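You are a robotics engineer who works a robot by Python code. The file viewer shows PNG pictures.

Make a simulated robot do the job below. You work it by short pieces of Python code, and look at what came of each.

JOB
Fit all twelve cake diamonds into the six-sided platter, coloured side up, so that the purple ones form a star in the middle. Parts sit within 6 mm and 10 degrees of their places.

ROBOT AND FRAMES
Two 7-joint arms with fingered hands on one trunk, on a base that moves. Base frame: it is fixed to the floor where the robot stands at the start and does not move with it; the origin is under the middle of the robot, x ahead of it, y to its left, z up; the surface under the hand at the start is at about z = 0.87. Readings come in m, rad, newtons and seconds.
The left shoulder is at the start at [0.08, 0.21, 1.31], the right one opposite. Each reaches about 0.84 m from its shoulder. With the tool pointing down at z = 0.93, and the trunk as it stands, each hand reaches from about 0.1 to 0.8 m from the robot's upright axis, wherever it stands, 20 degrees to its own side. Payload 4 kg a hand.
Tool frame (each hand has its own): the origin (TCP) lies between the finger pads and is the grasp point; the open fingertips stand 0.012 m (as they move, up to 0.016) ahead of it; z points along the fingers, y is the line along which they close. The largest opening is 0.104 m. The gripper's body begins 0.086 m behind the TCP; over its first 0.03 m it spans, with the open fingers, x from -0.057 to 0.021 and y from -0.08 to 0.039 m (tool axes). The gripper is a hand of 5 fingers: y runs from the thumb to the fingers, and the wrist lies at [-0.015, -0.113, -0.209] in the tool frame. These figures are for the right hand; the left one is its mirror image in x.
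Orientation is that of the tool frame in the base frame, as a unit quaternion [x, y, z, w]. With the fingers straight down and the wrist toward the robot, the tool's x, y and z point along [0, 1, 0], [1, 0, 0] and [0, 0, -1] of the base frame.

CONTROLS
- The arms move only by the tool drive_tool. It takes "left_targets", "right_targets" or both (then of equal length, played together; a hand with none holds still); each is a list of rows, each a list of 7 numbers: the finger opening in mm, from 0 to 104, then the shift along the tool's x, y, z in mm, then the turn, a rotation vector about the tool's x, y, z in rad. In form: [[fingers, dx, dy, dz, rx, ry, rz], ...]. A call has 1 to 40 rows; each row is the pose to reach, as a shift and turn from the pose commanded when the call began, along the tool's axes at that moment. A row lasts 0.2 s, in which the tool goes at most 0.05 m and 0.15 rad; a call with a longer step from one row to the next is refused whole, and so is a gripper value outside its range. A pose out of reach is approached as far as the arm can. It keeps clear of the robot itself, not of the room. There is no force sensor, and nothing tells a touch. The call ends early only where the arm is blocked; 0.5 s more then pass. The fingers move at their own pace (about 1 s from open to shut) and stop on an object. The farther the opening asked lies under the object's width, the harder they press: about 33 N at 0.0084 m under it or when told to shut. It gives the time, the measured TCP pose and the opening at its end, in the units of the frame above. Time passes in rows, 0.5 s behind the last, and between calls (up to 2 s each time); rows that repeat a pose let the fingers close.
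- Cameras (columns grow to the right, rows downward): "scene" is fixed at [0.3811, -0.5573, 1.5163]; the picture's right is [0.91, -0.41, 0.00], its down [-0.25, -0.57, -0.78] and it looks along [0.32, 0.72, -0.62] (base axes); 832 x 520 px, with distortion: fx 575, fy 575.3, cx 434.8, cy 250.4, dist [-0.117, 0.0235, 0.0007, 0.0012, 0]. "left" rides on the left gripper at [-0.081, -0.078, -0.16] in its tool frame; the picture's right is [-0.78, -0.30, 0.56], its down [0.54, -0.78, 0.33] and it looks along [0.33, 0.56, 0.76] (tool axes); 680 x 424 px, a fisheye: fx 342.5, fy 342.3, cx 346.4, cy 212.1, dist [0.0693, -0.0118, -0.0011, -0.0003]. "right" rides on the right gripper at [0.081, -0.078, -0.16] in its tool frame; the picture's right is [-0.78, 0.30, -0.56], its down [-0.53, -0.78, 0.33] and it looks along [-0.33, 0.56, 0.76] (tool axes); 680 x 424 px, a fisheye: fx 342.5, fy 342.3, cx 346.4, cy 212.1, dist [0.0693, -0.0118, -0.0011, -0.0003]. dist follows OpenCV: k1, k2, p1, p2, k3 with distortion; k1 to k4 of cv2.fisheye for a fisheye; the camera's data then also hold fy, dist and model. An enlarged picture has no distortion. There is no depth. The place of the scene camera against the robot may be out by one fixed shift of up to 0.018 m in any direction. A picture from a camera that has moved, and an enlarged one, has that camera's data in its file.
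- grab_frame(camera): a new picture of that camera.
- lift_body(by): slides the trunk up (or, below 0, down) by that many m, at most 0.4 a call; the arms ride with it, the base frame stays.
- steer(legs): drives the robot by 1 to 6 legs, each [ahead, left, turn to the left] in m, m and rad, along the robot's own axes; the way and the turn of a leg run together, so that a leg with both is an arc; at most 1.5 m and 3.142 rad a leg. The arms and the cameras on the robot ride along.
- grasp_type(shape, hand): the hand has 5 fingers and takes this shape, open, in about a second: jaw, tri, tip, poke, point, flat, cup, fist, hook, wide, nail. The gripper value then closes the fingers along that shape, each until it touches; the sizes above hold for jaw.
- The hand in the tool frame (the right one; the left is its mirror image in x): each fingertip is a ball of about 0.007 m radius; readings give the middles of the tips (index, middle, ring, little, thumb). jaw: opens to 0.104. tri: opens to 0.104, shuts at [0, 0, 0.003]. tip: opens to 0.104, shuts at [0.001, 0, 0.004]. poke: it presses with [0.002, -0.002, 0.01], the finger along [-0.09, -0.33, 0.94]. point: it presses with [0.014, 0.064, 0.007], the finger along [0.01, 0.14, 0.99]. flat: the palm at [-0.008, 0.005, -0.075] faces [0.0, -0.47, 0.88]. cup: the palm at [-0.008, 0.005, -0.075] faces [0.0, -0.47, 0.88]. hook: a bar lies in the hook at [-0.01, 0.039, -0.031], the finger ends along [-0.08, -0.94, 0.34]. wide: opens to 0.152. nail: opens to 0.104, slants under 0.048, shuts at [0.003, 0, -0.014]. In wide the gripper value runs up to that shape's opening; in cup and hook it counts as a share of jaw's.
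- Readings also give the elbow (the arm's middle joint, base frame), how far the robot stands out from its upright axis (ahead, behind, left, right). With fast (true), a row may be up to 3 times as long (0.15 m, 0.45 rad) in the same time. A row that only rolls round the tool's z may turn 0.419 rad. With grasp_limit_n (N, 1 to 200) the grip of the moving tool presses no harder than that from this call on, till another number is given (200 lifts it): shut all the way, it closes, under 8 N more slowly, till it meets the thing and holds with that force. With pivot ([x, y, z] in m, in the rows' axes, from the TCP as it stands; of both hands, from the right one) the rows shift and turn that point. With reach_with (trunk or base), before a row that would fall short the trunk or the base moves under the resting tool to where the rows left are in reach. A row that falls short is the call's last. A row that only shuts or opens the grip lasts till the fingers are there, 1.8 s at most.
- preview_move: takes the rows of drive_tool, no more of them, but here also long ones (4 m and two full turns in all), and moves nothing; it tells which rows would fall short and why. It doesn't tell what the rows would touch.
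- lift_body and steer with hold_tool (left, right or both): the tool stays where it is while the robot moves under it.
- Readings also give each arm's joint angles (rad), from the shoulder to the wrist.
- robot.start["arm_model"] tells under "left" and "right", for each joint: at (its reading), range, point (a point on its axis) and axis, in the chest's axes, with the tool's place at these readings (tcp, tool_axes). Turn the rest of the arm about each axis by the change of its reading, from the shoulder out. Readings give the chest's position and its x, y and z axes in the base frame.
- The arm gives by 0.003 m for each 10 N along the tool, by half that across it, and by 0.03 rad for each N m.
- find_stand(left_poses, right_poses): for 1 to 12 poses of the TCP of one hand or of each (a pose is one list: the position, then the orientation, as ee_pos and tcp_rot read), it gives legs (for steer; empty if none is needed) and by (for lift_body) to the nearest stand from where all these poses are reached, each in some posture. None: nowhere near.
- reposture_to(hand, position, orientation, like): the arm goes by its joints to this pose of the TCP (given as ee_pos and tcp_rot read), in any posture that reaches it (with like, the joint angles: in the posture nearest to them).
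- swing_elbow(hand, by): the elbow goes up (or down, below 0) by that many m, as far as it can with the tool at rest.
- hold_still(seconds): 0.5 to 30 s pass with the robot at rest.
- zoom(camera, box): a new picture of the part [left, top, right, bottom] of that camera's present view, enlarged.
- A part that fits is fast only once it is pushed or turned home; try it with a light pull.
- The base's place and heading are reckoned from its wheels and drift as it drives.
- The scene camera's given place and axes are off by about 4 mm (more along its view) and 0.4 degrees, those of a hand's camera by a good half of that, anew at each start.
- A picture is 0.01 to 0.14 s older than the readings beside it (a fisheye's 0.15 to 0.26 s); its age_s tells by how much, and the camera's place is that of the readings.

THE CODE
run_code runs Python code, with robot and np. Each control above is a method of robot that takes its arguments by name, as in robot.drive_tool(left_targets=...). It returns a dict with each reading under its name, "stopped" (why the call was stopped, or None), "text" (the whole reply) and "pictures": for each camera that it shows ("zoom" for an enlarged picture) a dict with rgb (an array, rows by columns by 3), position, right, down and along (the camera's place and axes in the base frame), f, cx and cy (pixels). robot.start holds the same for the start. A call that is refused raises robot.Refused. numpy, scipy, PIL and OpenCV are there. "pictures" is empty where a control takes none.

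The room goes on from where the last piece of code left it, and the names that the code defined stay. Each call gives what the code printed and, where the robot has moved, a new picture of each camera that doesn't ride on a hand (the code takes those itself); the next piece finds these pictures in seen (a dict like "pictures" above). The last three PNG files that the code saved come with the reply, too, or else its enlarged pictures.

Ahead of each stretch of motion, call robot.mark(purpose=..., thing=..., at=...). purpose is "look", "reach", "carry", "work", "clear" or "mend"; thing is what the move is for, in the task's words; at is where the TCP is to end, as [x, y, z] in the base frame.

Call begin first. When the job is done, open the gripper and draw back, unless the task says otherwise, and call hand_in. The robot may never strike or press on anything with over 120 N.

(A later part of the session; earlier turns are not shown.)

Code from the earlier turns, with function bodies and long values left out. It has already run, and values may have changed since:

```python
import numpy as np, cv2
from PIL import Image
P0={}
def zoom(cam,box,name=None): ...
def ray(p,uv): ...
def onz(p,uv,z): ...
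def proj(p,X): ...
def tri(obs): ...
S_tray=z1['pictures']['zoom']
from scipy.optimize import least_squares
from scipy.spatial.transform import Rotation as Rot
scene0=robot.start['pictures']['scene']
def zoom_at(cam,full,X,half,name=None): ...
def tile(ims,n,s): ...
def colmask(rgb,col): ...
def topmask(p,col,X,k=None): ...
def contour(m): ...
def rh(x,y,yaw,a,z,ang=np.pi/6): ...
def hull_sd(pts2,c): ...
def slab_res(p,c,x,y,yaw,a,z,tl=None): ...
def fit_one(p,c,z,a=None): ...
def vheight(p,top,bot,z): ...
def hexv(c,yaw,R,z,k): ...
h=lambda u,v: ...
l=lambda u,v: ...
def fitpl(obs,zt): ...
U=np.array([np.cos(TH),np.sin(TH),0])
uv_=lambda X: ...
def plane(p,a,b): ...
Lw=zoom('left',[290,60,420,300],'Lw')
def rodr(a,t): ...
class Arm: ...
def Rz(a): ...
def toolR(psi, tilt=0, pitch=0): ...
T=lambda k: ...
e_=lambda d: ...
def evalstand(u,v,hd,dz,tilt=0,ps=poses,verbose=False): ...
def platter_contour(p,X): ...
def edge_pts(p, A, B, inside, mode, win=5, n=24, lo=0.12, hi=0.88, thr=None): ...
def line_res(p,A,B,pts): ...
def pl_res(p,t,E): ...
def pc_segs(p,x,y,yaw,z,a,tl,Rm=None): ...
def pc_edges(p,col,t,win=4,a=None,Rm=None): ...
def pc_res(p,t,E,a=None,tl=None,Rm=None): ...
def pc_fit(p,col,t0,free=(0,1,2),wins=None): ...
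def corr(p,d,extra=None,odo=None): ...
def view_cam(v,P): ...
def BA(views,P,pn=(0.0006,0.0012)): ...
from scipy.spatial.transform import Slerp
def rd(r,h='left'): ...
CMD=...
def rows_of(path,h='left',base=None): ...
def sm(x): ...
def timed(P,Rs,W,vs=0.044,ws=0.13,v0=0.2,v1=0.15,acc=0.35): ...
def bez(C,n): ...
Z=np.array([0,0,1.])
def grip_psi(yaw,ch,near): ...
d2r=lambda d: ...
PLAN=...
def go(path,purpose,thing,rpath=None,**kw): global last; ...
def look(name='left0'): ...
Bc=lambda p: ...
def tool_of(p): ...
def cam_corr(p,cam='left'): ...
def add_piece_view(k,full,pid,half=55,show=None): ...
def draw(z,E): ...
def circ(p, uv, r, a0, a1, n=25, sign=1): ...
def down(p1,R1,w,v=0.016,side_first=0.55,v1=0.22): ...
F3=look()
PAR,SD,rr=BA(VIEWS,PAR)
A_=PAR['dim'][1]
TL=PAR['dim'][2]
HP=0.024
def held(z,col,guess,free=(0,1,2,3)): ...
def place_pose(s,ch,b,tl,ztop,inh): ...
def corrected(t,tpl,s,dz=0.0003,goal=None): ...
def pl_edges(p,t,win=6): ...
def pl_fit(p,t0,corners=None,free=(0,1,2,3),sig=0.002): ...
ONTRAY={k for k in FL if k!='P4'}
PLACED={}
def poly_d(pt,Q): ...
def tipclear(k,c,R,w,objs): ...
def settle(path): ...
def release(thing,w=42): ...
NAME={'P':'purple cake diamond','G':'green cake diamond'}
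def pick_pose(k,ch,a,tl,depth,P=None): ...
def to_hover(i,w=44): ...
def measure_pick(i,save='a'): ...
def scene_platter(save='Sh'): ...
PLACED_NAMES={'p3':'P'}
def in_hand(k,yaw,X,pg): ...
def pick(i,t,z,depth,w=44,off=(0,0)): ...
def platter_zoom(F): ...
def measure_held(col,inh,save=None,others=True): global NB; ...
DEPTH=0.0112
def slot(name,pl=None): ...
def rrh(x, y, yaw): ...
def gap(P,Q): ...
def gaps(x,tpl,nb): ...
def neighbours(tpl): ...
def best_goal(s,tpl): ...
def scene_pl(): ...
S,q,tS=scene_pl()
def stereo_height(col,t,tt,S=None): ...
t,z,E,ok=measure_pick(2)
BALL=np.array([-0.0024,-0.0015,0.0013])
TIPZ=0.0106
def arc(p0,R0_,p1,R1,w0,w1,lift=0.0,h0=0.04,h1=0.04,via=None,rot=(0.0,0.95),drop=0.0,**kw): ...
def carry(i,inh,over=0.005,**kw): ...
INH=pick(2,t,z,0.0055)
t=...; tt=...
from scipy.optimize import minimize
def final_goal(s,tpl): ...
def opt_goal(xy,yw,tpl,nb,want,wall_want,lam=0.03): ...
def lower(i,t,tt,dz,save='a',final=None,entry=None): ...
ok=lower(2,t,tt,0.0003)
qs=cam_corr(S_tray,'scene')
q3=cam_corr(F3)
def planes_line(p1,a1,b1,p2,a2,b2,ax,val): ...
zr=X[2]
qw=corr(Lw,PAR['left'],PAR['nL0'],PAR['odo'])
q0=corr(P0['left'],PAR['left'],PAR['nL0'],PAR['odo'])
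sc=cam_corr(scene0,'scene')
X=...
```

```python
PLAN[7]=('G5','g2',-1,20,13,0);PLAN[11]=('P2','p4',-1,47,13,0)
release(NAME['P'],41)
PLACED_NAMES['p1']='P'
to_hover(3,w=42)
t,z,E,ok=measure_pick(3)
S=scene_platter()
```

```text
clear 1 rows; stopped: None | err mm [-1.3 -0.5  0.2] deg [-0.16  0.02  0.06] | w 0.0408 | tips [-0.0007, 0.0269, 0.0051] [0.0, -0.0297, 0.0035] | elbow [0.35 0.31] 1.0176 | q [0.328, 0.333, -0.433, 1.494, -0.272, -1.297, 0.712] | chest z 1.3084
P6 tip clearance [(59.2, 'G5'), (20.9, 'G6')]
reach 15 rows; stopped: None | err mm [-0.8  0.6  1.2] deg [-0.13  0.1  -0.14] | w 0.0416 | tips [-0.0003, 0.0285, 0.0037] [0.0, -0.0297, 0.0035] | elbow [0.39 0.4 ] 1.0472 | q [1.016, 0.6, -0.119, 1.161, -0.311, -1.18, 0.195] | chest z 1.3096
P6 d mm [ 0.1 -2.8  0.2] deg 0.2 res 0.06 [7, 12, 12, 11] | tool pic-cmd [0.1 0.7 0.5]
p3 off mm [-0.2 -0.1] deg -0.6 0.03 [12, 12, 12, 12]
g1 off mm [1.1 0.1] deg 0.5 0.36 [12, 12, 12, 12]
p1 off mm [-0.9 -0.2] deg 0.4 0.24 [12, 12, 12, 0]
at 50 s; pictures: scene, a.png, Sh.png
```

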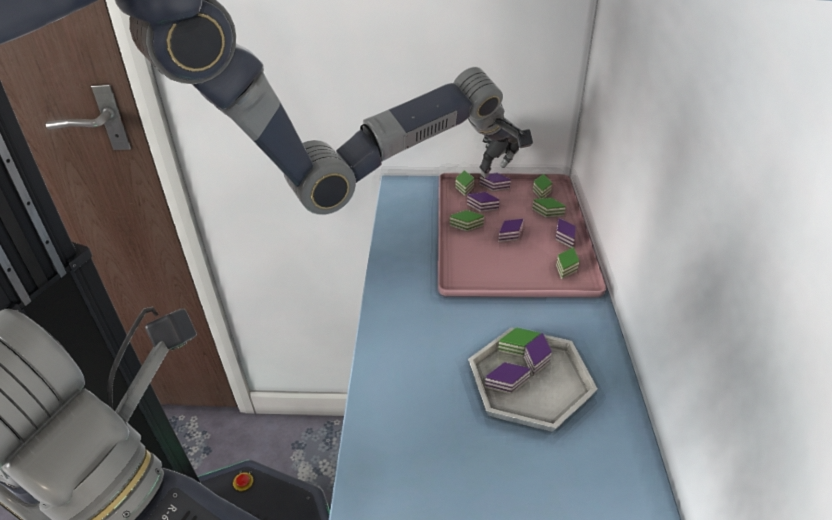

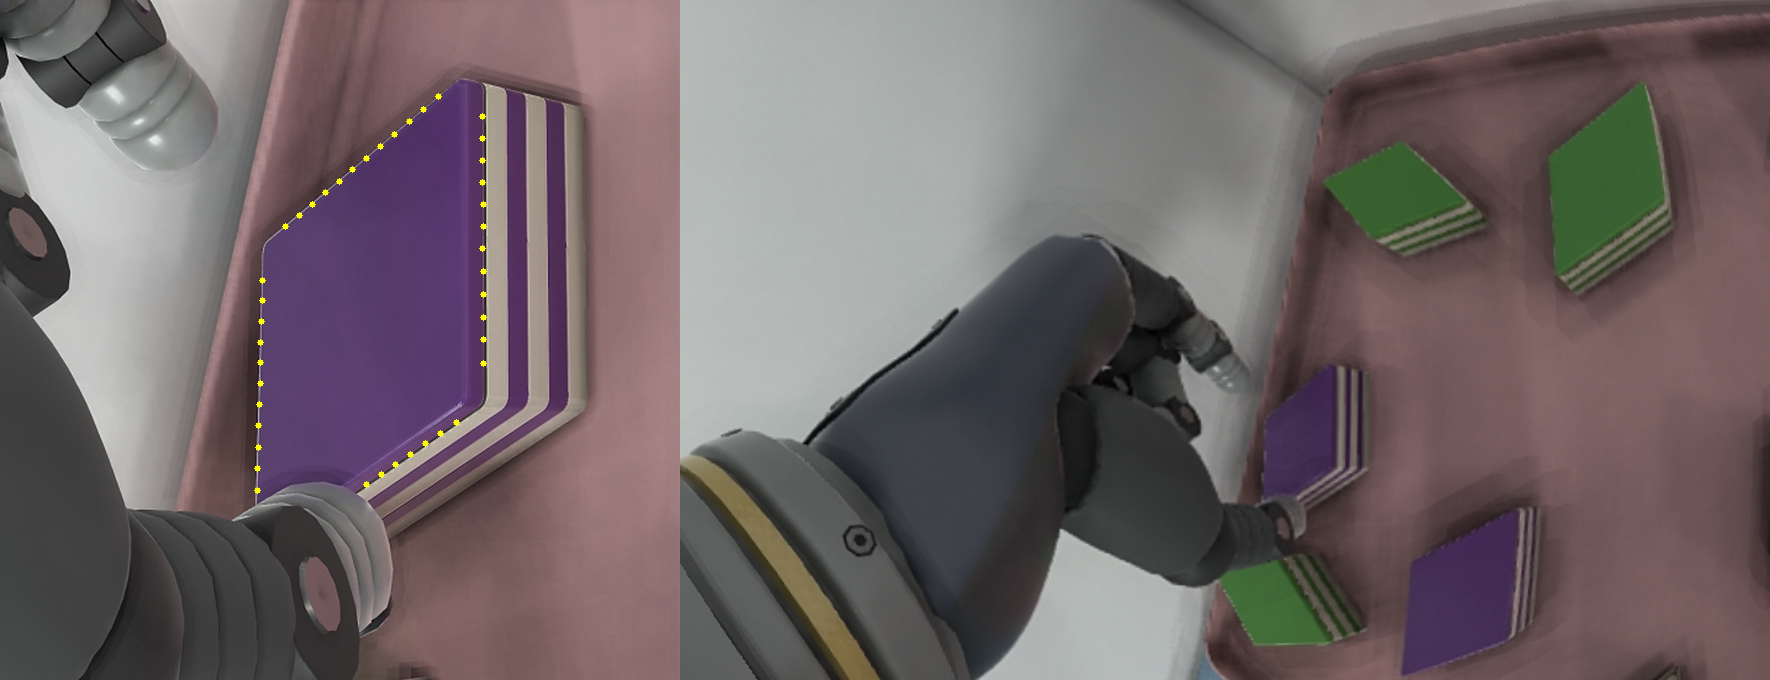

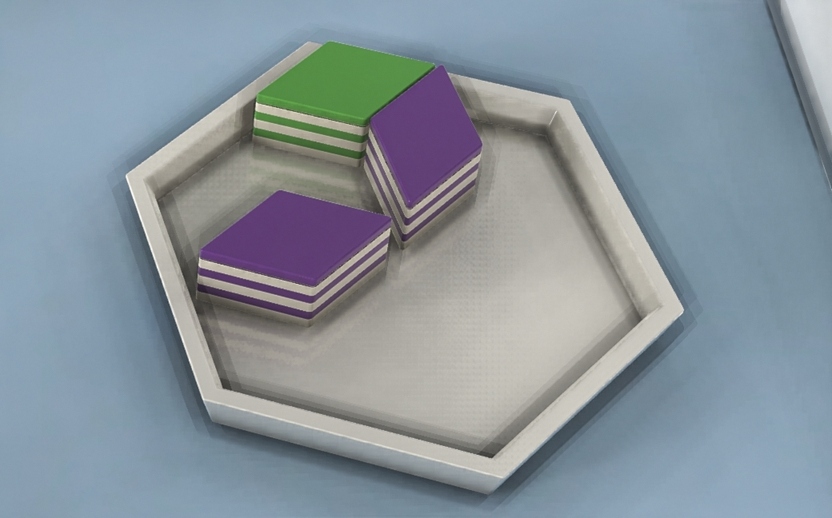

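```python
PLACED['g1']=np.r_[slot('g1')[0]+[0.002,-0.0007],slot('g1')[1],PLACED['g1'][3]]
F=look(None)
for k in ('G5','G4','P5'):
    zz=zoom_at('left',F,np.r_[PAR[k][:2],0.8986],60);o,Eo,eo=pc_fit(cam_corr(zz),k[0],np.r_[PAR[k],0.8986]);print(k,(o[:2]-PAR[k][:2])*1000,eo)
    if eo<0.6: PAR[k]=o[:3]
PAR['G6'][:2]+=t[:2]-PAR['P6'][:2]
def hidden_edges(p,x,others):
    Q=rh(x[0],x[1],x[2],A_,x[3]);out=[]
    for k in range(4):
        m=(Q[k]+Q[(k+1)%4])/2;n=np.cross(Q[(k+1)%4]-Q[k],Z);n/=np.linalg.norm(n)
        adj=any(poly_d((m+n*0.01)[:2],rh(o[0],o[1],o[2],A_,0))<0 for o in others)
        out.append(adj and (p['position']-m)@n>0)
    return out
def fit_placed(p,col,g,others,wins=(6,3),sig=0.0015):
    t=np.array(g,float);hid=hidden_edges(p,g,others)
    for win in wins:
        E=[e[:0] if h_ else e for e,h_ in zip(pc_edges(p,col,t,win),hid)]
        f=lambda x:np.r_[pc_res(p,np.r_[x,t[3]],E),(x-np.array(g[:3]))/[sig,sig,0.04]]
        r=least_squares(f,t[:3],loss='cauchy',f_scale=0.8,x_scale=[1e-3,1e-3,0.03]);t[:3]=r.x
    res=np.abs(pc_res(p,t,E));good=[(np.abs(line_res(p,A,B,e))<1).sum() if len(e) else 0 for (A,B),e in zip(pc_segs(p,t[0],t[1],t[2],t[3],A_,TL),E)]
    ok=max(good[0],good[2])>=6 and max(good[1],good[3])>=6
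    return t,E,ok,[int(a) for a in good]
def expected():
    for s_ in PLACED_NAMES:
        if s_ not in PLACED: PLACED[s_]=np.r_[slot(s_)[0],slot(s_)[1],PAR['pl'][3]-DEPTH+HP]
def scene_platter(save='Sh'):
    expected();S=zoom('scene',[463,318,603,432]);q=cam_corr(S,'scene')
    a_,_,_=pl_fit(q,PAR['pl'],free=(0,1,2));print('platter moved',((a_-tS)*1000)[:3].round(1))
    for s_,col in PLACED_NAMES.items():
        xy,yw=slot(s_);t,E,ok,good=fit_placed(q,col,PLACED[s_],[o for j,o in PLACED.items() if j!=s_],wins=(8,5,3))
        if ok: PLACED[s_]=t
        print(s_,'off mm',((t[:2]-xy)*1000).round(1),'deg',np.degrees((t[2]-yw+np.pi/2)%np.pi-np.pi/2).round(1),ok,good)
    if save: Image.fromarray(S['rgb']).save(save+'.png')
    return S
def measure_held(col,inh,save=None,others=True):
    F=look(None);Zp=platter_zoom(F);Zt=zoom('left',[300,195,430,345])
    tt,E,e=pl_fit(cam_corr(Zp),PAR['pl'],free=(0,1,2,3))
    tp,tR=tool_of(Zt);X=tp+tR@inh['p'];d=tR@inh['d']
    t,E2,e2=held(Zt,col,[X[0],X[1],np.arctan2(d[1],d[0]),X[2]])
    print('platter d',((tt-PAR['pl'])*1000).round(1)[:4],round(e,2),[len(x) for x in E],'| piece in tool',(tR.T@(t[[0,1,3]]-tp)*1000).round(1),round(e2,2),[len(x) for x in E2],'| bottom over floor',round((t[3]-HP-tt[3]+DEPTH)*1000,1),'| tool pic-cmd',((tp-CMD['left'][0])*1000).round(1))
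    im0=draw(Zp,E);global NB;NB={}
    G={s_:np.array([P_[0]+tt[0]-PAR['pl'][0],P_[1]+tt[1]-PAR['pl'][1],P_[2],tt[3]-DEPTH+HP]) for s_,P_ in PLACED.items()}
    for s_,c_ in PLACED_NAMES.items():
        o,Eo,ok,good=fit_placed(cam_corr(Zp),c_,G[s_],[o for j,o in G.items() if j!=s_])
        if ok:
            xy,yw=slot(s_,tt);NB[s_]=o;print('  ',s_,'off mm',((o[:2]-xy)*1000).round(1),'deg',np.degrees((o[2]-yw+np.pi/2)%np.pi-np.pi/2).round(1),good)
            for e_ in Eo:
                for u in e_: cv2.circle(im0,tuple(int(a) for a in u.round()),2,(0,255,255),-1)
    if save:
        im=draw(Zt,E2);q=cam_corr(Zt)
        for dz in (0,HP): cv2.polylines(im,[proj(q,rh(t[0],t[1],t[2],A_,t[3]-dz)).round().astype(np.int32)],True,(255,0,0),1)
        Image.fromarray(np.hstack([im0,im])).save(save+'.png')
    return t,tt,Zp,E
INH=pick(3,t,z,0.0055,w=42)
if INH:
    carry(3,INH);t,tt,Zp,E=measure_held('P',INH,'a');Sh=zoom('scene',[455,300,615,425],'Sh');stereo_height('P',t,tt)
```

```text
G5 [ 0.2471 -2.3695] 0.6268584295304129
G4 [ 0.3883 -2.5742] 0.3678703602009844
P5 [ 0.0611 -2.6734] 0.4743902392730433
top z 0.8983
reach 3 rows; stopped: None | err mm [-2.6 -2.2 -0.6] deg [-0.18  0.36  0.13] | w 0.0416 | tips [-0.0003, 0.0285, 0.0037] [0.0, -0.0297, 0.0035] | elbow [0.38 0.4 ] 1.0469 | q [1.002, 0.581, -0.12, 1.114, -0.335, -1.129, 0.241] | chest z 1.3096
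reach 1 rows; stopped: None | err mm [-2.5 -1.4  1.1] deg [-0.18  0.36  0.13] | w 0.0281 | tips [-0.0003, 0.0235, 0.0039] [0.0, -0.0201, 0.0027] | elbow [0.38 0.4 ] 1.0469 | q [1.004, 0.581, -0.12, 1.115, -0.335, -1.129, 0.241] | chest z 1.3096
in tool [-0.1  0.5 -2.7] turned 0.1 0.21 [1, 12, 12, 8]
carry 18 rows; stopped: None | err mm [-1.1 -1.  -1.3] deg [-0.22  0.2   0.19] | w 0.0282 | tips [-0.0002, 0.0222, 0.004] [0.0, -0.0201, 0.0027] | elbow [0.42 0.27] 1.0532 | q [0.07, 0.606, -0.508, 1.243, -0.375, -1.581, 0.841] | chest z 1.3105
platter d [ 0.8 -2.2 -0.2 -0.7] 0.08 [0, 10, 6, 0, 16, 12] | piece in tool [-0.4  1.1 -2.7] 0.24 [0, 12, 12, 7] | bottom over floor 29.0 | tool pic-cmd [-0.5 -0.5 -0.7]
   p3 off mm [-0.3 -0.3] deg -0.5 [12, 10, 10, 12]
   g1 off mm [ 2.  -0.7] deg 0.1 [9, 0, 1, 12]
scene-hand mm [-0.6 -0.3] fit 0.04 [0, 9, 12, 2] -> bottom over floor 28.2
at 56 s; pictures: scene, a.png, Sh.png
```

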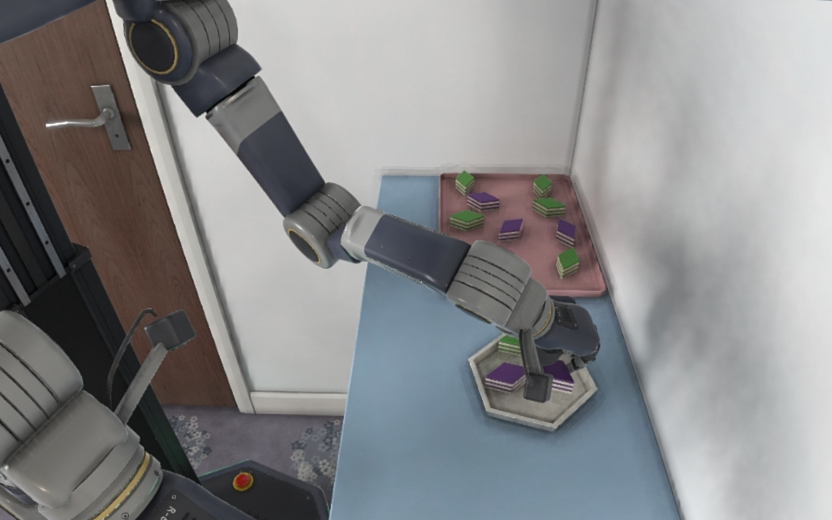

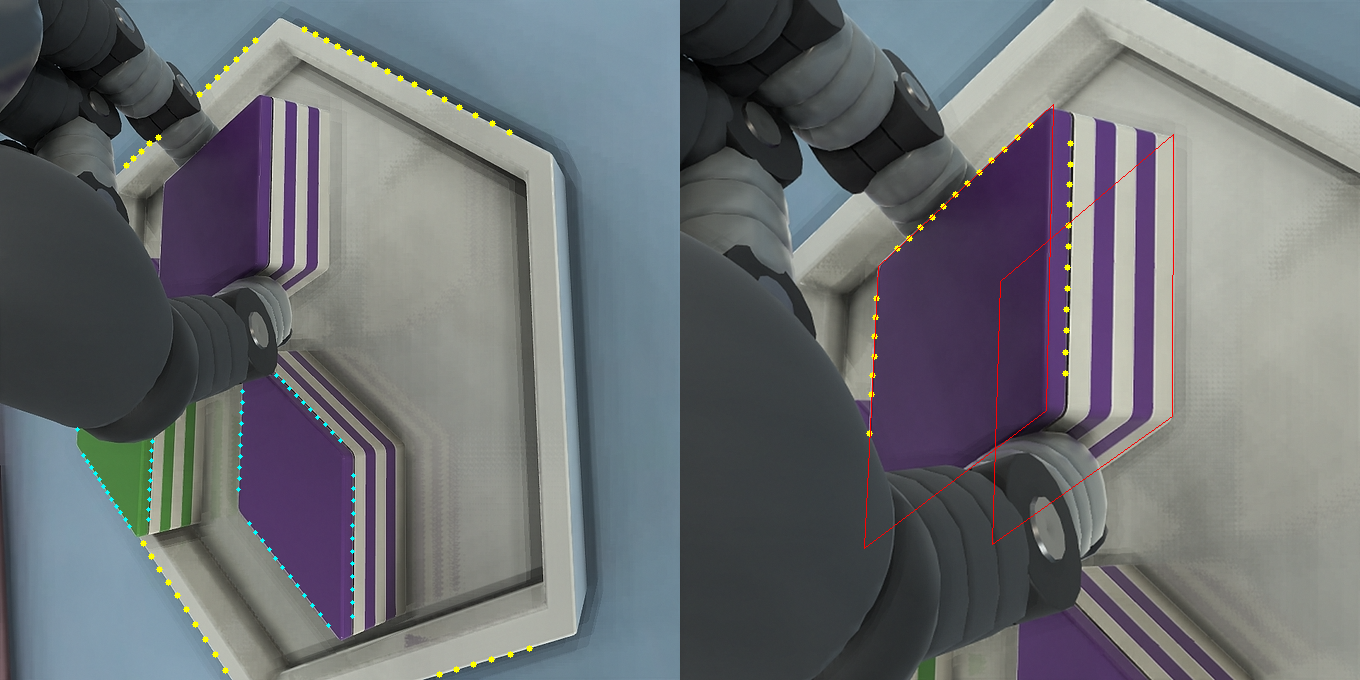

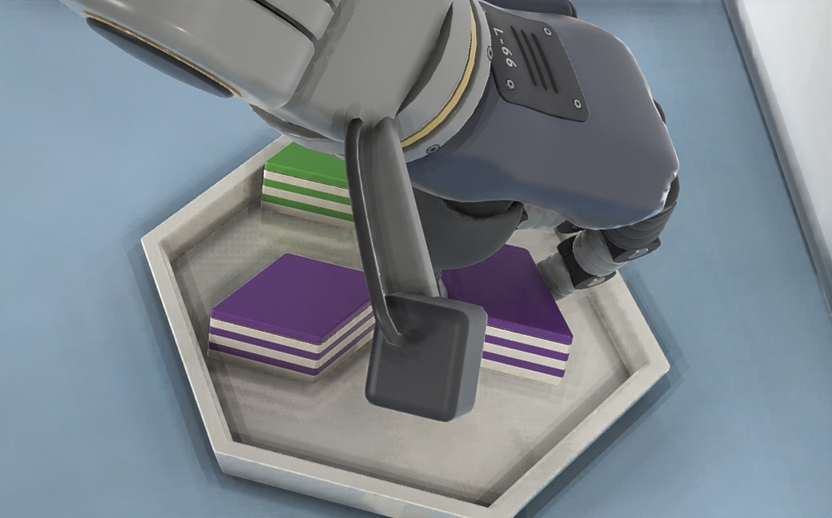

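```python
ok=lower(3,t,tt,0.0003,save='b');print(ok)
if ok:
    release(NAME['P'],42);PLACED_NAMES['p5']='P'
    to_hover(4,w=43);t,z,E,ok=measure_pick(4);S=scene_platter()
```

```text
goal shift [0. 0.] 0.0 gaps {'w4': 2.1}
  goal shift [0. 0.] 0.0 gaps {'w4': 2.1}
  height seen/commanded 29.0 29.5
  entry shift [ 1.  -2.2]
carry 5 rows; stopped: None | err mm [-2.5 -1.1  2.7] deg [-0.03  0.25  0.12] | w 0.0282 | tips [-0.0002, 0.0222, 0.004] [0.0, -0.0201, 0.0027] | elbow [0.41 0.27] 1.0497 | q [0.065, 0.586, -0.511, 1.178, -0.384, -1.508, 0.874] | chest z 1.3105
  in tool now [-0.3  1.1 -2.7] 0.24
True
clear 1 rows; stopped: None | err mm [-2.4 -1.2  3.2] deg [-0.11  0.35  0.06] | w 0.0411 | tips [-0.0001, 0.0285, 0.0042] [0.0006, -0.0284, 0.0027] | elbow [0.41 0.27] 1.0497 | q [0.065, 0.586, -0.51, 1.18, -0.384, -1.508, 0.874] | chest z 1.3105
G1 tip clearance [(46.6, 'P2'), (67.9, 'P2')]
reach 11 rows; stopped: None | err mm [-3.3 -0.7  0.1] deg [-0.2   0.28 -0.17] | w 0.0421 | tips [0.0001, 0.0293, 0.0029] [0.0006, -0.0284, 0.0027] | elbow [0.39 0.36] 1.0421 | q [0.74, 0.543, -0.232, 1.265, 0.187, -1.154, -0.098] | chest z 1.3079
G1 d mm [-0.5 -3.6  1.1] deg 0.7 res 0.04 [12, 12, 12, 12] | tool pic-cmd [-2.  -1.1  0.4]
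platter moved [-0.  -0.1 -0.2]
p3 off mm [-0.2 -0.2] deg -0.6 True [12, 12, 12, 12]
g1 off mm [ 2.  -0.7] deg -0.0 True [12, 0, 12, 12]
p1 off mm [-0.9 -0.3] deg 0.3 True [12, 12, 12, 0]
p5 off mm [-0.7 -0.5] deg -0.1 True [12, 12, 12, 12]
at 63 s; pictures: scene, b.png, a.png, Sh.png
```

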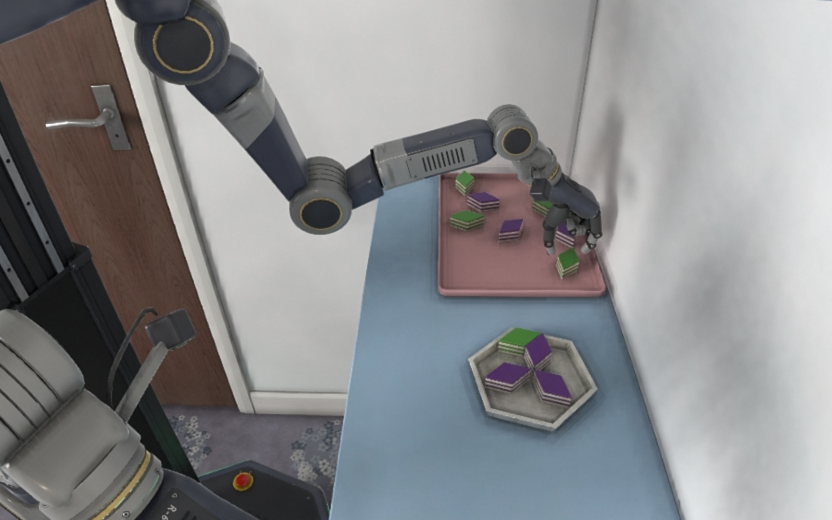

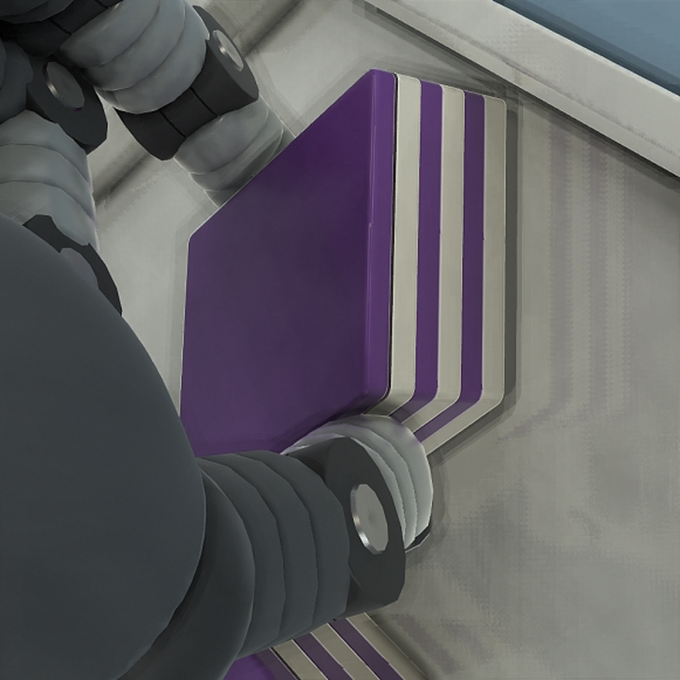

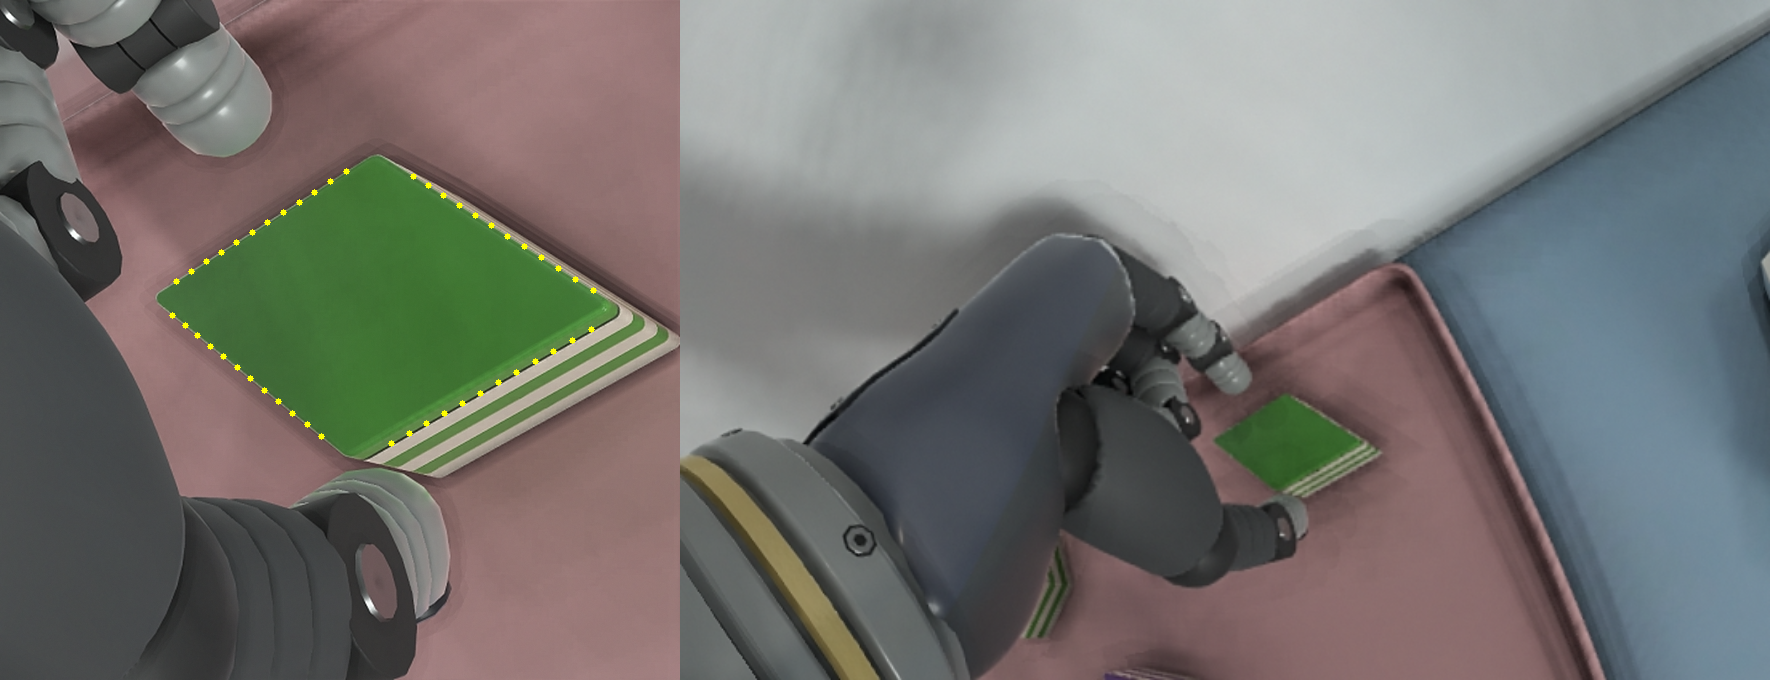

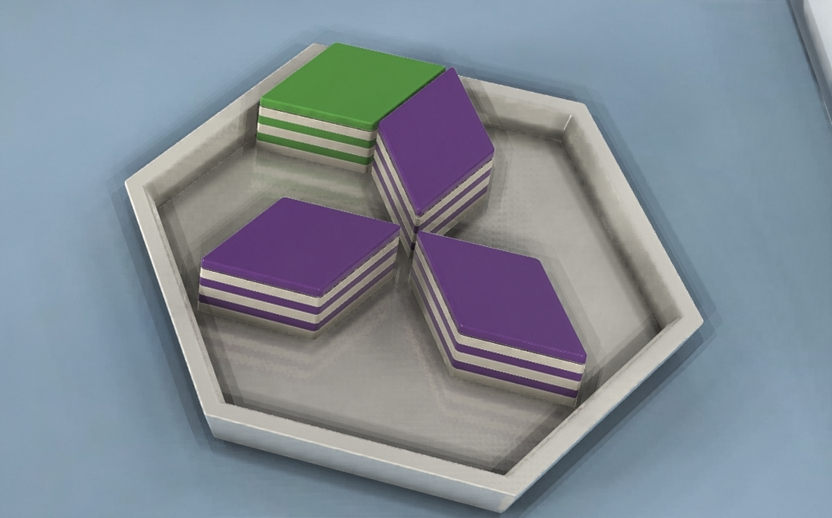

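```python
for k in ('G5','P2','G6'): pass
PAR['G5'][:2]+=[0.0002,-0.0024];PAR['P2'][:2]+=[0,-0.0025];PAR['P3'][:2]+=[0,-0.0015];PAR['G3'][:2]+=[0,-0.001]
def dz_green(inh,tl=0):
    p=inh['p'];R=toolR(0,np.radians(tl));top_over_ball=(R@(p-BALL))[2]
    return max(0.0003,DEPTH+0.0003-(HP-top_over_ball-(TIPZ-BALL[2])))
INH=pick(4,t,z,0.005,w=43)
if INH:
    carry(4,INH);t,tt,Zp,E=measure_held('G',INH,'a');Sh=zoom('scene',[455,310,615,435],'Sh');stereo_height('G',t,tt);print(dz_green(INH))
```

```text
top z 0.8994
reach 3 rows; stopped: None | err mm [-2.5  0.4 -0.5] deg [-0.11  0.35 -0.36] | w 0.0421 | tips [0.0001, 0.0293, 0.0029] [0.0006, -0.0284, 0.0027] | elbow [0.39 0.36] 1.0427 | q [0.754, 0.536, -0.269, 1.204, 0.188, -1.082, -0.08] | chest z 1.3079
reach 1 rows; stopped: None | err mm [-2.3  0.4 -0.4] deg [-0.11  0.35 -0.36] | w 0.0291 | tips [-0.0002, 0.0217, 0.0038] [0.0002, -0.0221, 0.0027] | elbow [0.39 0.36] 1.0427 | q [0.754, 0.536, -0.267, 1.204, 0.188, -1.082, -0.079] | chest z 1.3079
in tool [-1.4 -1.  -4.4] turned 1.0 0.06 [12, 8, 5, 8]
carry 15 rows; stopped: None | err mm [-1.9  1.   1.8] deg [0.08 0.24 0.13] | w 0.0295 | tips [-0.0002, 0.0217, 0.0038] [0.0002, -0.0221, 0.0027] | elbow [0.4  0.32] 1.0396 | q [0.407, 0.518, -0.51, 1.377, 0.489, -1.229, -0.384] | chest z 1.3094
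platter d [ 1.   0.5 -0.7  0.4] 0.07 [6, 0, 14, 16, 1, 10] | piece in tool [-1.5 -1.  -4.6] 0.21 [12, 10, 6, 7] | bottom over floor 29.6 | tool pic-cmd [0.3 0.5 0.9]
   p3 off mm [-0.3 -0.3] deg -0.6 [12, 4, 12, 12]
   p1 off mm [-2.3 -1. ] deg 0.5 [10, 12, 11, 0]
   p5 off mm [-0.5 -0.6] deg 0.2 [1, 8, 8, 0]
scene-hand mm [-0.  -0.6] fit 0.03 [12, 0, 8, 12] -> bottom over floor 29.1
0.0025400889563249075
at 69 s; pictures: scene, a.png, Sh.png
```

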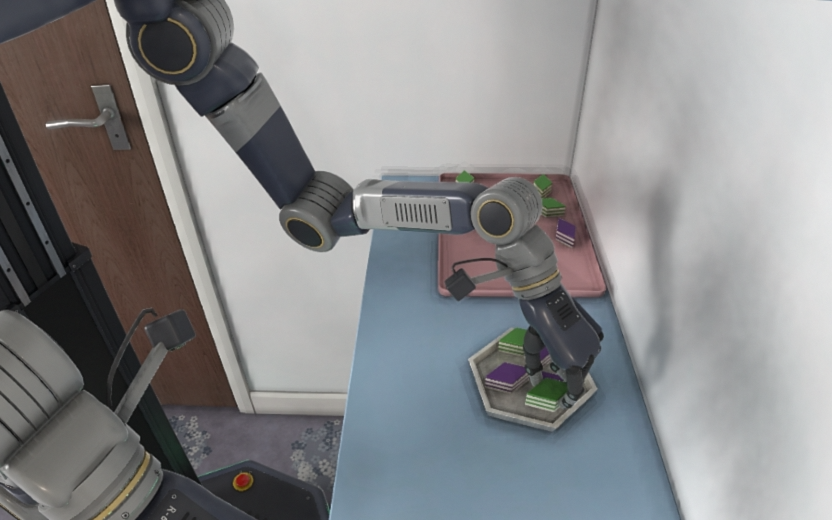

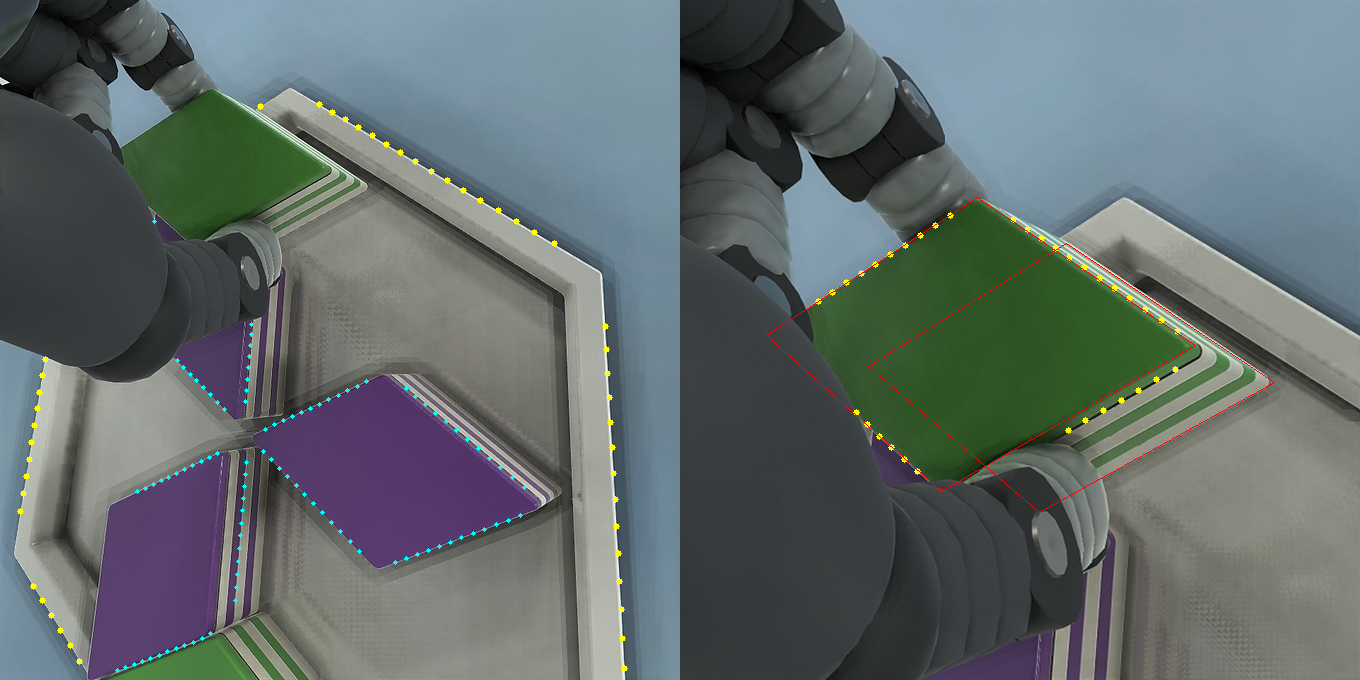

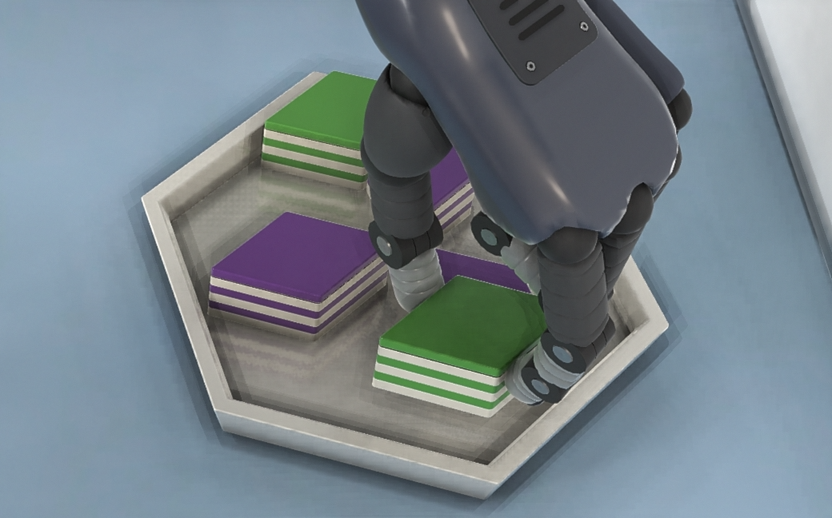

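```python
def neighbours(tpl):
    nb={}
    for s_,P_ in PLACED.items():
        sc=np.r_[P_[:2]+tpl[:2]-PAR['pl'][:2],P_[2]+tpl[2]-PAR['pl'][2]]
        nb[s_]=0.5*(NB[s_][:3]+sc) if s_ in NB and np.linalg.norm(NB[s_][:2]-sc[:2])<0.0012 else sc
    return nb
ok=lower(4,t,tt,0.002,save='b');print(ok)
if ok:
    release(NAME['G'],41);PLACED_NAMES['g4']='G'
    to_hover(5,w=43);t,z,E,ok=measure_pick(5);S=scene_platter()
```

```text
goal shift [0. 0.] 0.0 gaps {'p5': 1.4, 'w3': 1.1, 'w4': 1.1}
  goal shift [-0.9 -1. ] 0.0 gaps {'p5': 2.8, 'w3': -0.2, 'w4': 0.5}
  height seen/commanded 29.6 29.5
  entry shift [-0.2 -1.2]
carry 5 rows; stopped: None | err mm [-1.7 -0.1  2. ] deg [ 0.08  0.24 -0.  ] | w 0.0283 | tips [-0.0002, 0.0217, 0.0038] [-0.0009, -0.0214, 0.0037] | elbow [0.39 0.32] 1.0368 | q [0.4, 0.49, -0.51, 1.321, 0.476, -1.152, -0.398] | chest z 1.3094
  in tool now [-1.6 -0.8 -4.1] 0.25
True
clear 1 rows; stopped: None | err mm [-1.9 -0.   1.8] deg [ 0.08  0.24 -0.  ] | w 0.0396 | tips [-0.0001, 0.0271, 0.0041] [0.0003, -0.0286, 0.0041] | elbow [0.39 0.32] 1.0368 | q [0.4, 0.489, -0.51, 1.321, 0.476, -1.152, -0.398] | chest z 1.3094
G3 tip clearance [(17.3, 'P5'), (67.3, 'P3')]
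reach 21 rows; stopped: None | err mm [-0.6  0.7 -0. ] deg [-0.25  0.26 -0.07] | w 0.0404 | tips [0.0001, 0.0284, 0.0044] [0.0003, -0.0286, 0.0041] | elbow [0.29 0.33] 1.0117 | q [0.826, 0.183, -0.063, 1.719, -0.36, -1.377, 0.616] | chest z 1.309
G3 d mm [ 1.7 -0.8 -1.3] deg 0.3 res 0.03 [6, 12, 12, 11] | tool pic-cmd [-1.   1.7 -0.7]
platter moved [-0.  -0.1 -0.3]
p3 off mm [-0.2 -0.2] deg -0.6 True [12, 12, 12, 12]
g1 off mm [ 2.  -0.7] deg -0.1 True [12, 0, 12, 12]
p1 off mm [-0.9 -0.3] deg 0.3 True [12, 12, 12, 0]
p5 off mm [-0.7 -0.5] deg -0.1 True [12, 12, 12, 0]
g4 off mm [-0.7 -0.3] deg 0.2 True [12, 12, 12, 12]
at 76 s; pictures: scene, b.png, a.png, Sh.png
```

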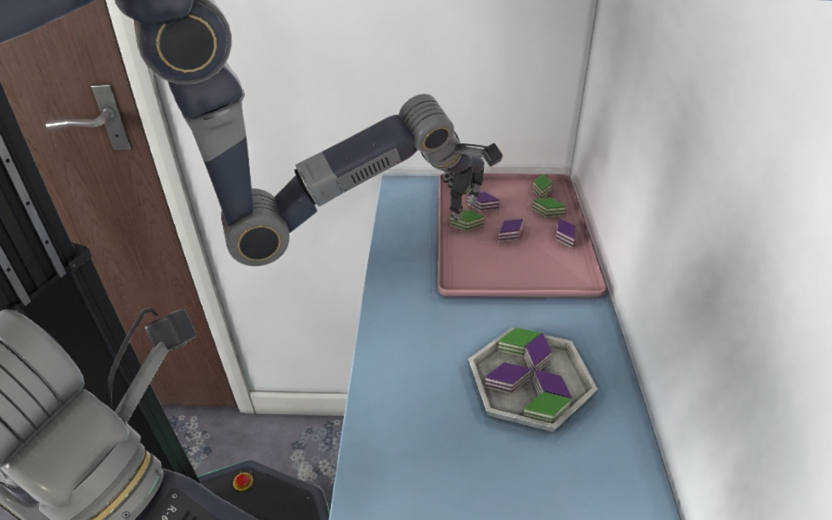

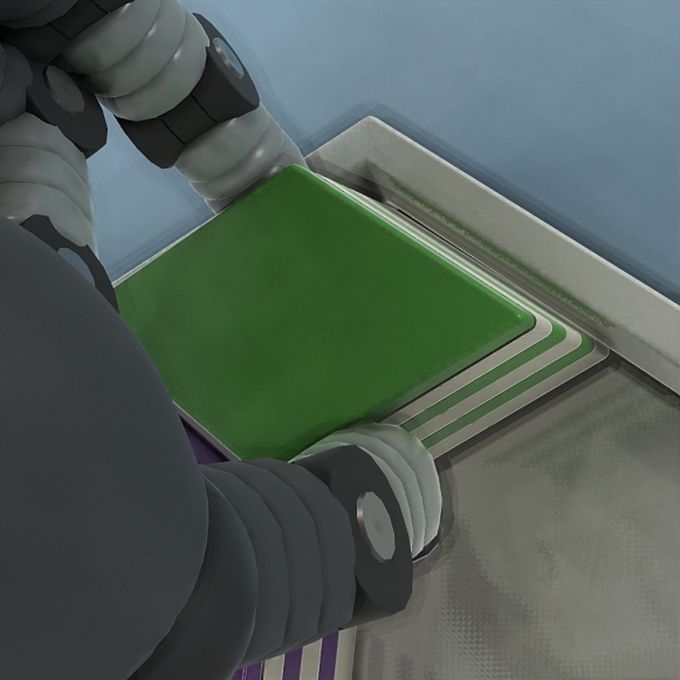

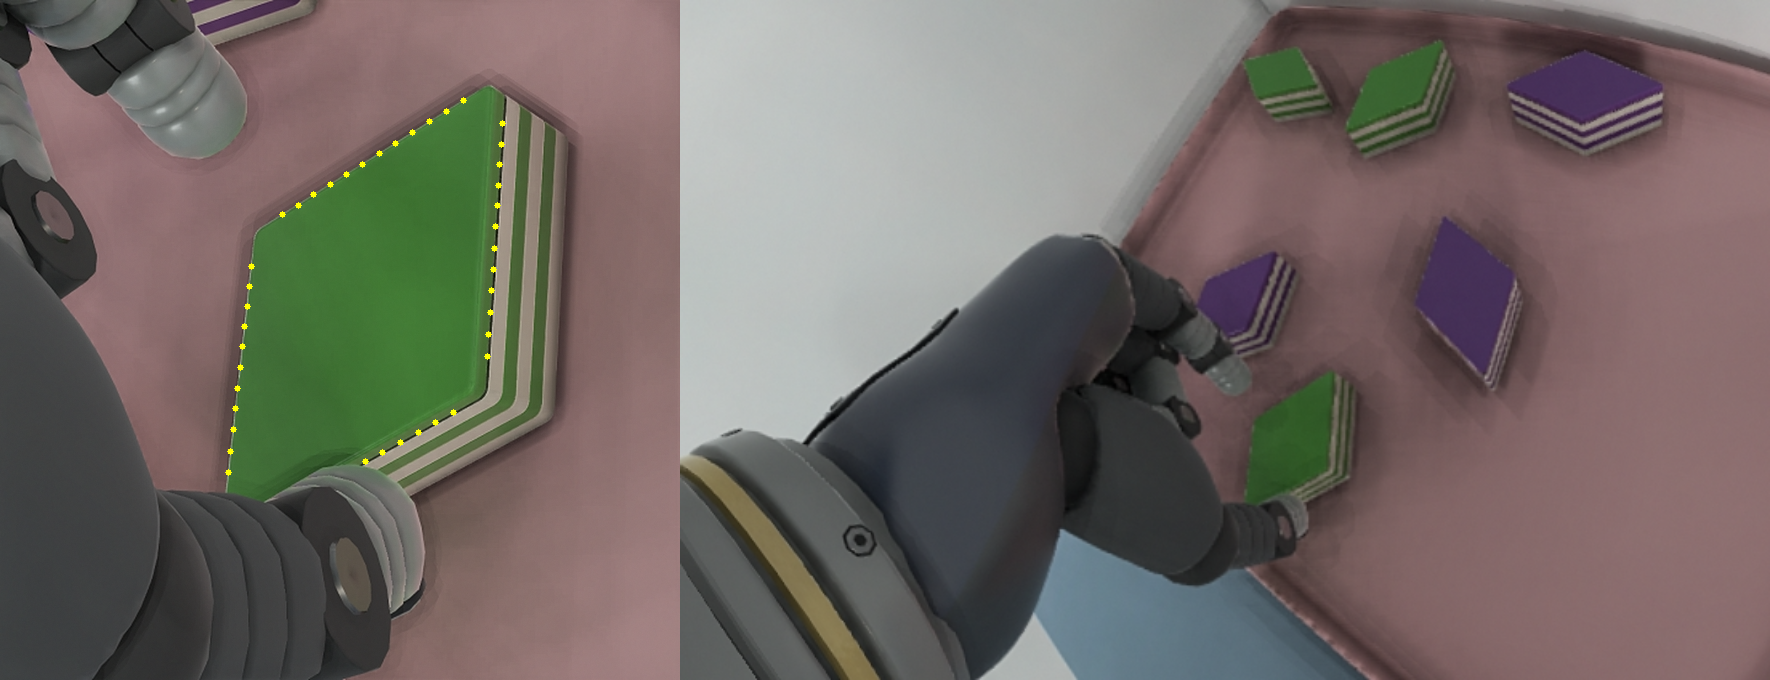

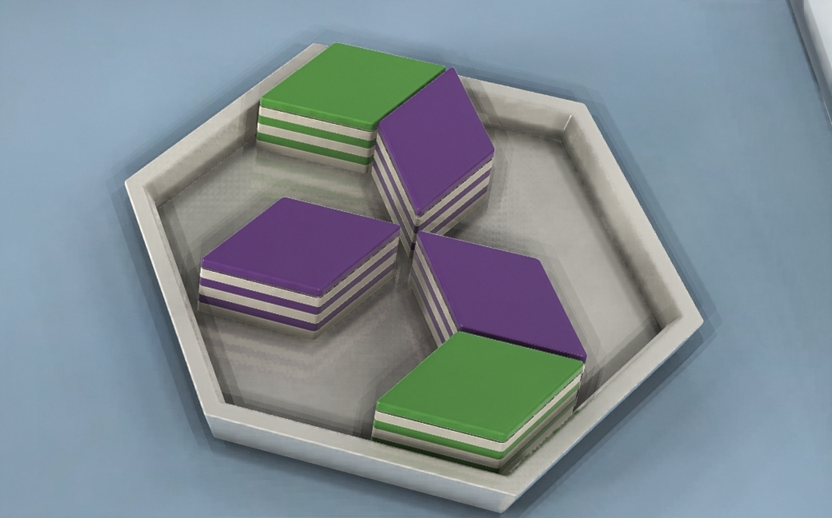

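```python
INH=pick(5,t,z,0.0045,w=43)
if INH:
    carry(5,INH);t,tt,Zp,E=measure_held('G',INH,'a');Sh=zoom('scene',[455,310,615,435],'Sh');stereo_height('G',t,tt);print(dz_green(INH))
```

```text
top z 0.898
reach 3 rows; stopped: None | err mm [-1.9  0.7  2.1] deg [-0.26  0.26 -0.01] | w 0.0404 | tips [0.0001, 0.0284, 0.0044] [0.0003, -0.0286, 0.0041] | elbow [0.29 0.32] 1.0114 | q [0.813, 0.168, -0.066, 1.662, -0.379, -1.318, 0.665] | chest z 1.309
reach 1 rows; stopped: None | err mm [-1.9  0.6  2. ] deg [-0.05  0.41  0.09] | w 0.0281 | tips [0.0001, 0.0226, 0.0044] [0.0003, -0.0222, 0.0031] | elbow [0.29 0.32] 1.0114 | q [0.813, 0.168, -0.066, 1.662, -0.379, -1.318, 0.665] | chest z 1.309
in tool [-1.7 -0.2 -3.5] turned -0.4 0.22 [1, 12, 12, 6]
carry 16 rows; stopped: None | err mm [-1.4 -0.8  0.7] deg [0.26 0.22 0.15] | w 0.0286 | tips [0.0001, 0.0226, 0.0044] [0.0003, -0.0222, 0.0031] | elbow [0.35 0.3 ] 1.0242 | q [0.187, 0.347, -0.595, 1.616, -0.34, -1.545, 0.951] | chest z 1.3106
platter d [ 0.6 -2.7  0.4  0.5] 0.04 [0, 0, 0, 0, 16, 10] | piece in tool [-1.9  0.2 -3.6] 0.19 [0, 12, 12, 6] | bottom over floor 30.1 | tool pic-cmd [-0.4 -1.6  1.5]
   g4 off mm [-0.4 -0.7] deg 0.3 [12, 12, 12, 12]
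scene-hand mm [-0.5 -0.2] fit 0.18 [5, 12, 12, 12] -> bottom over floor 29.6
0.0015583661591498585
at 82 s; pictures: scene, a.png, Sh.png
```

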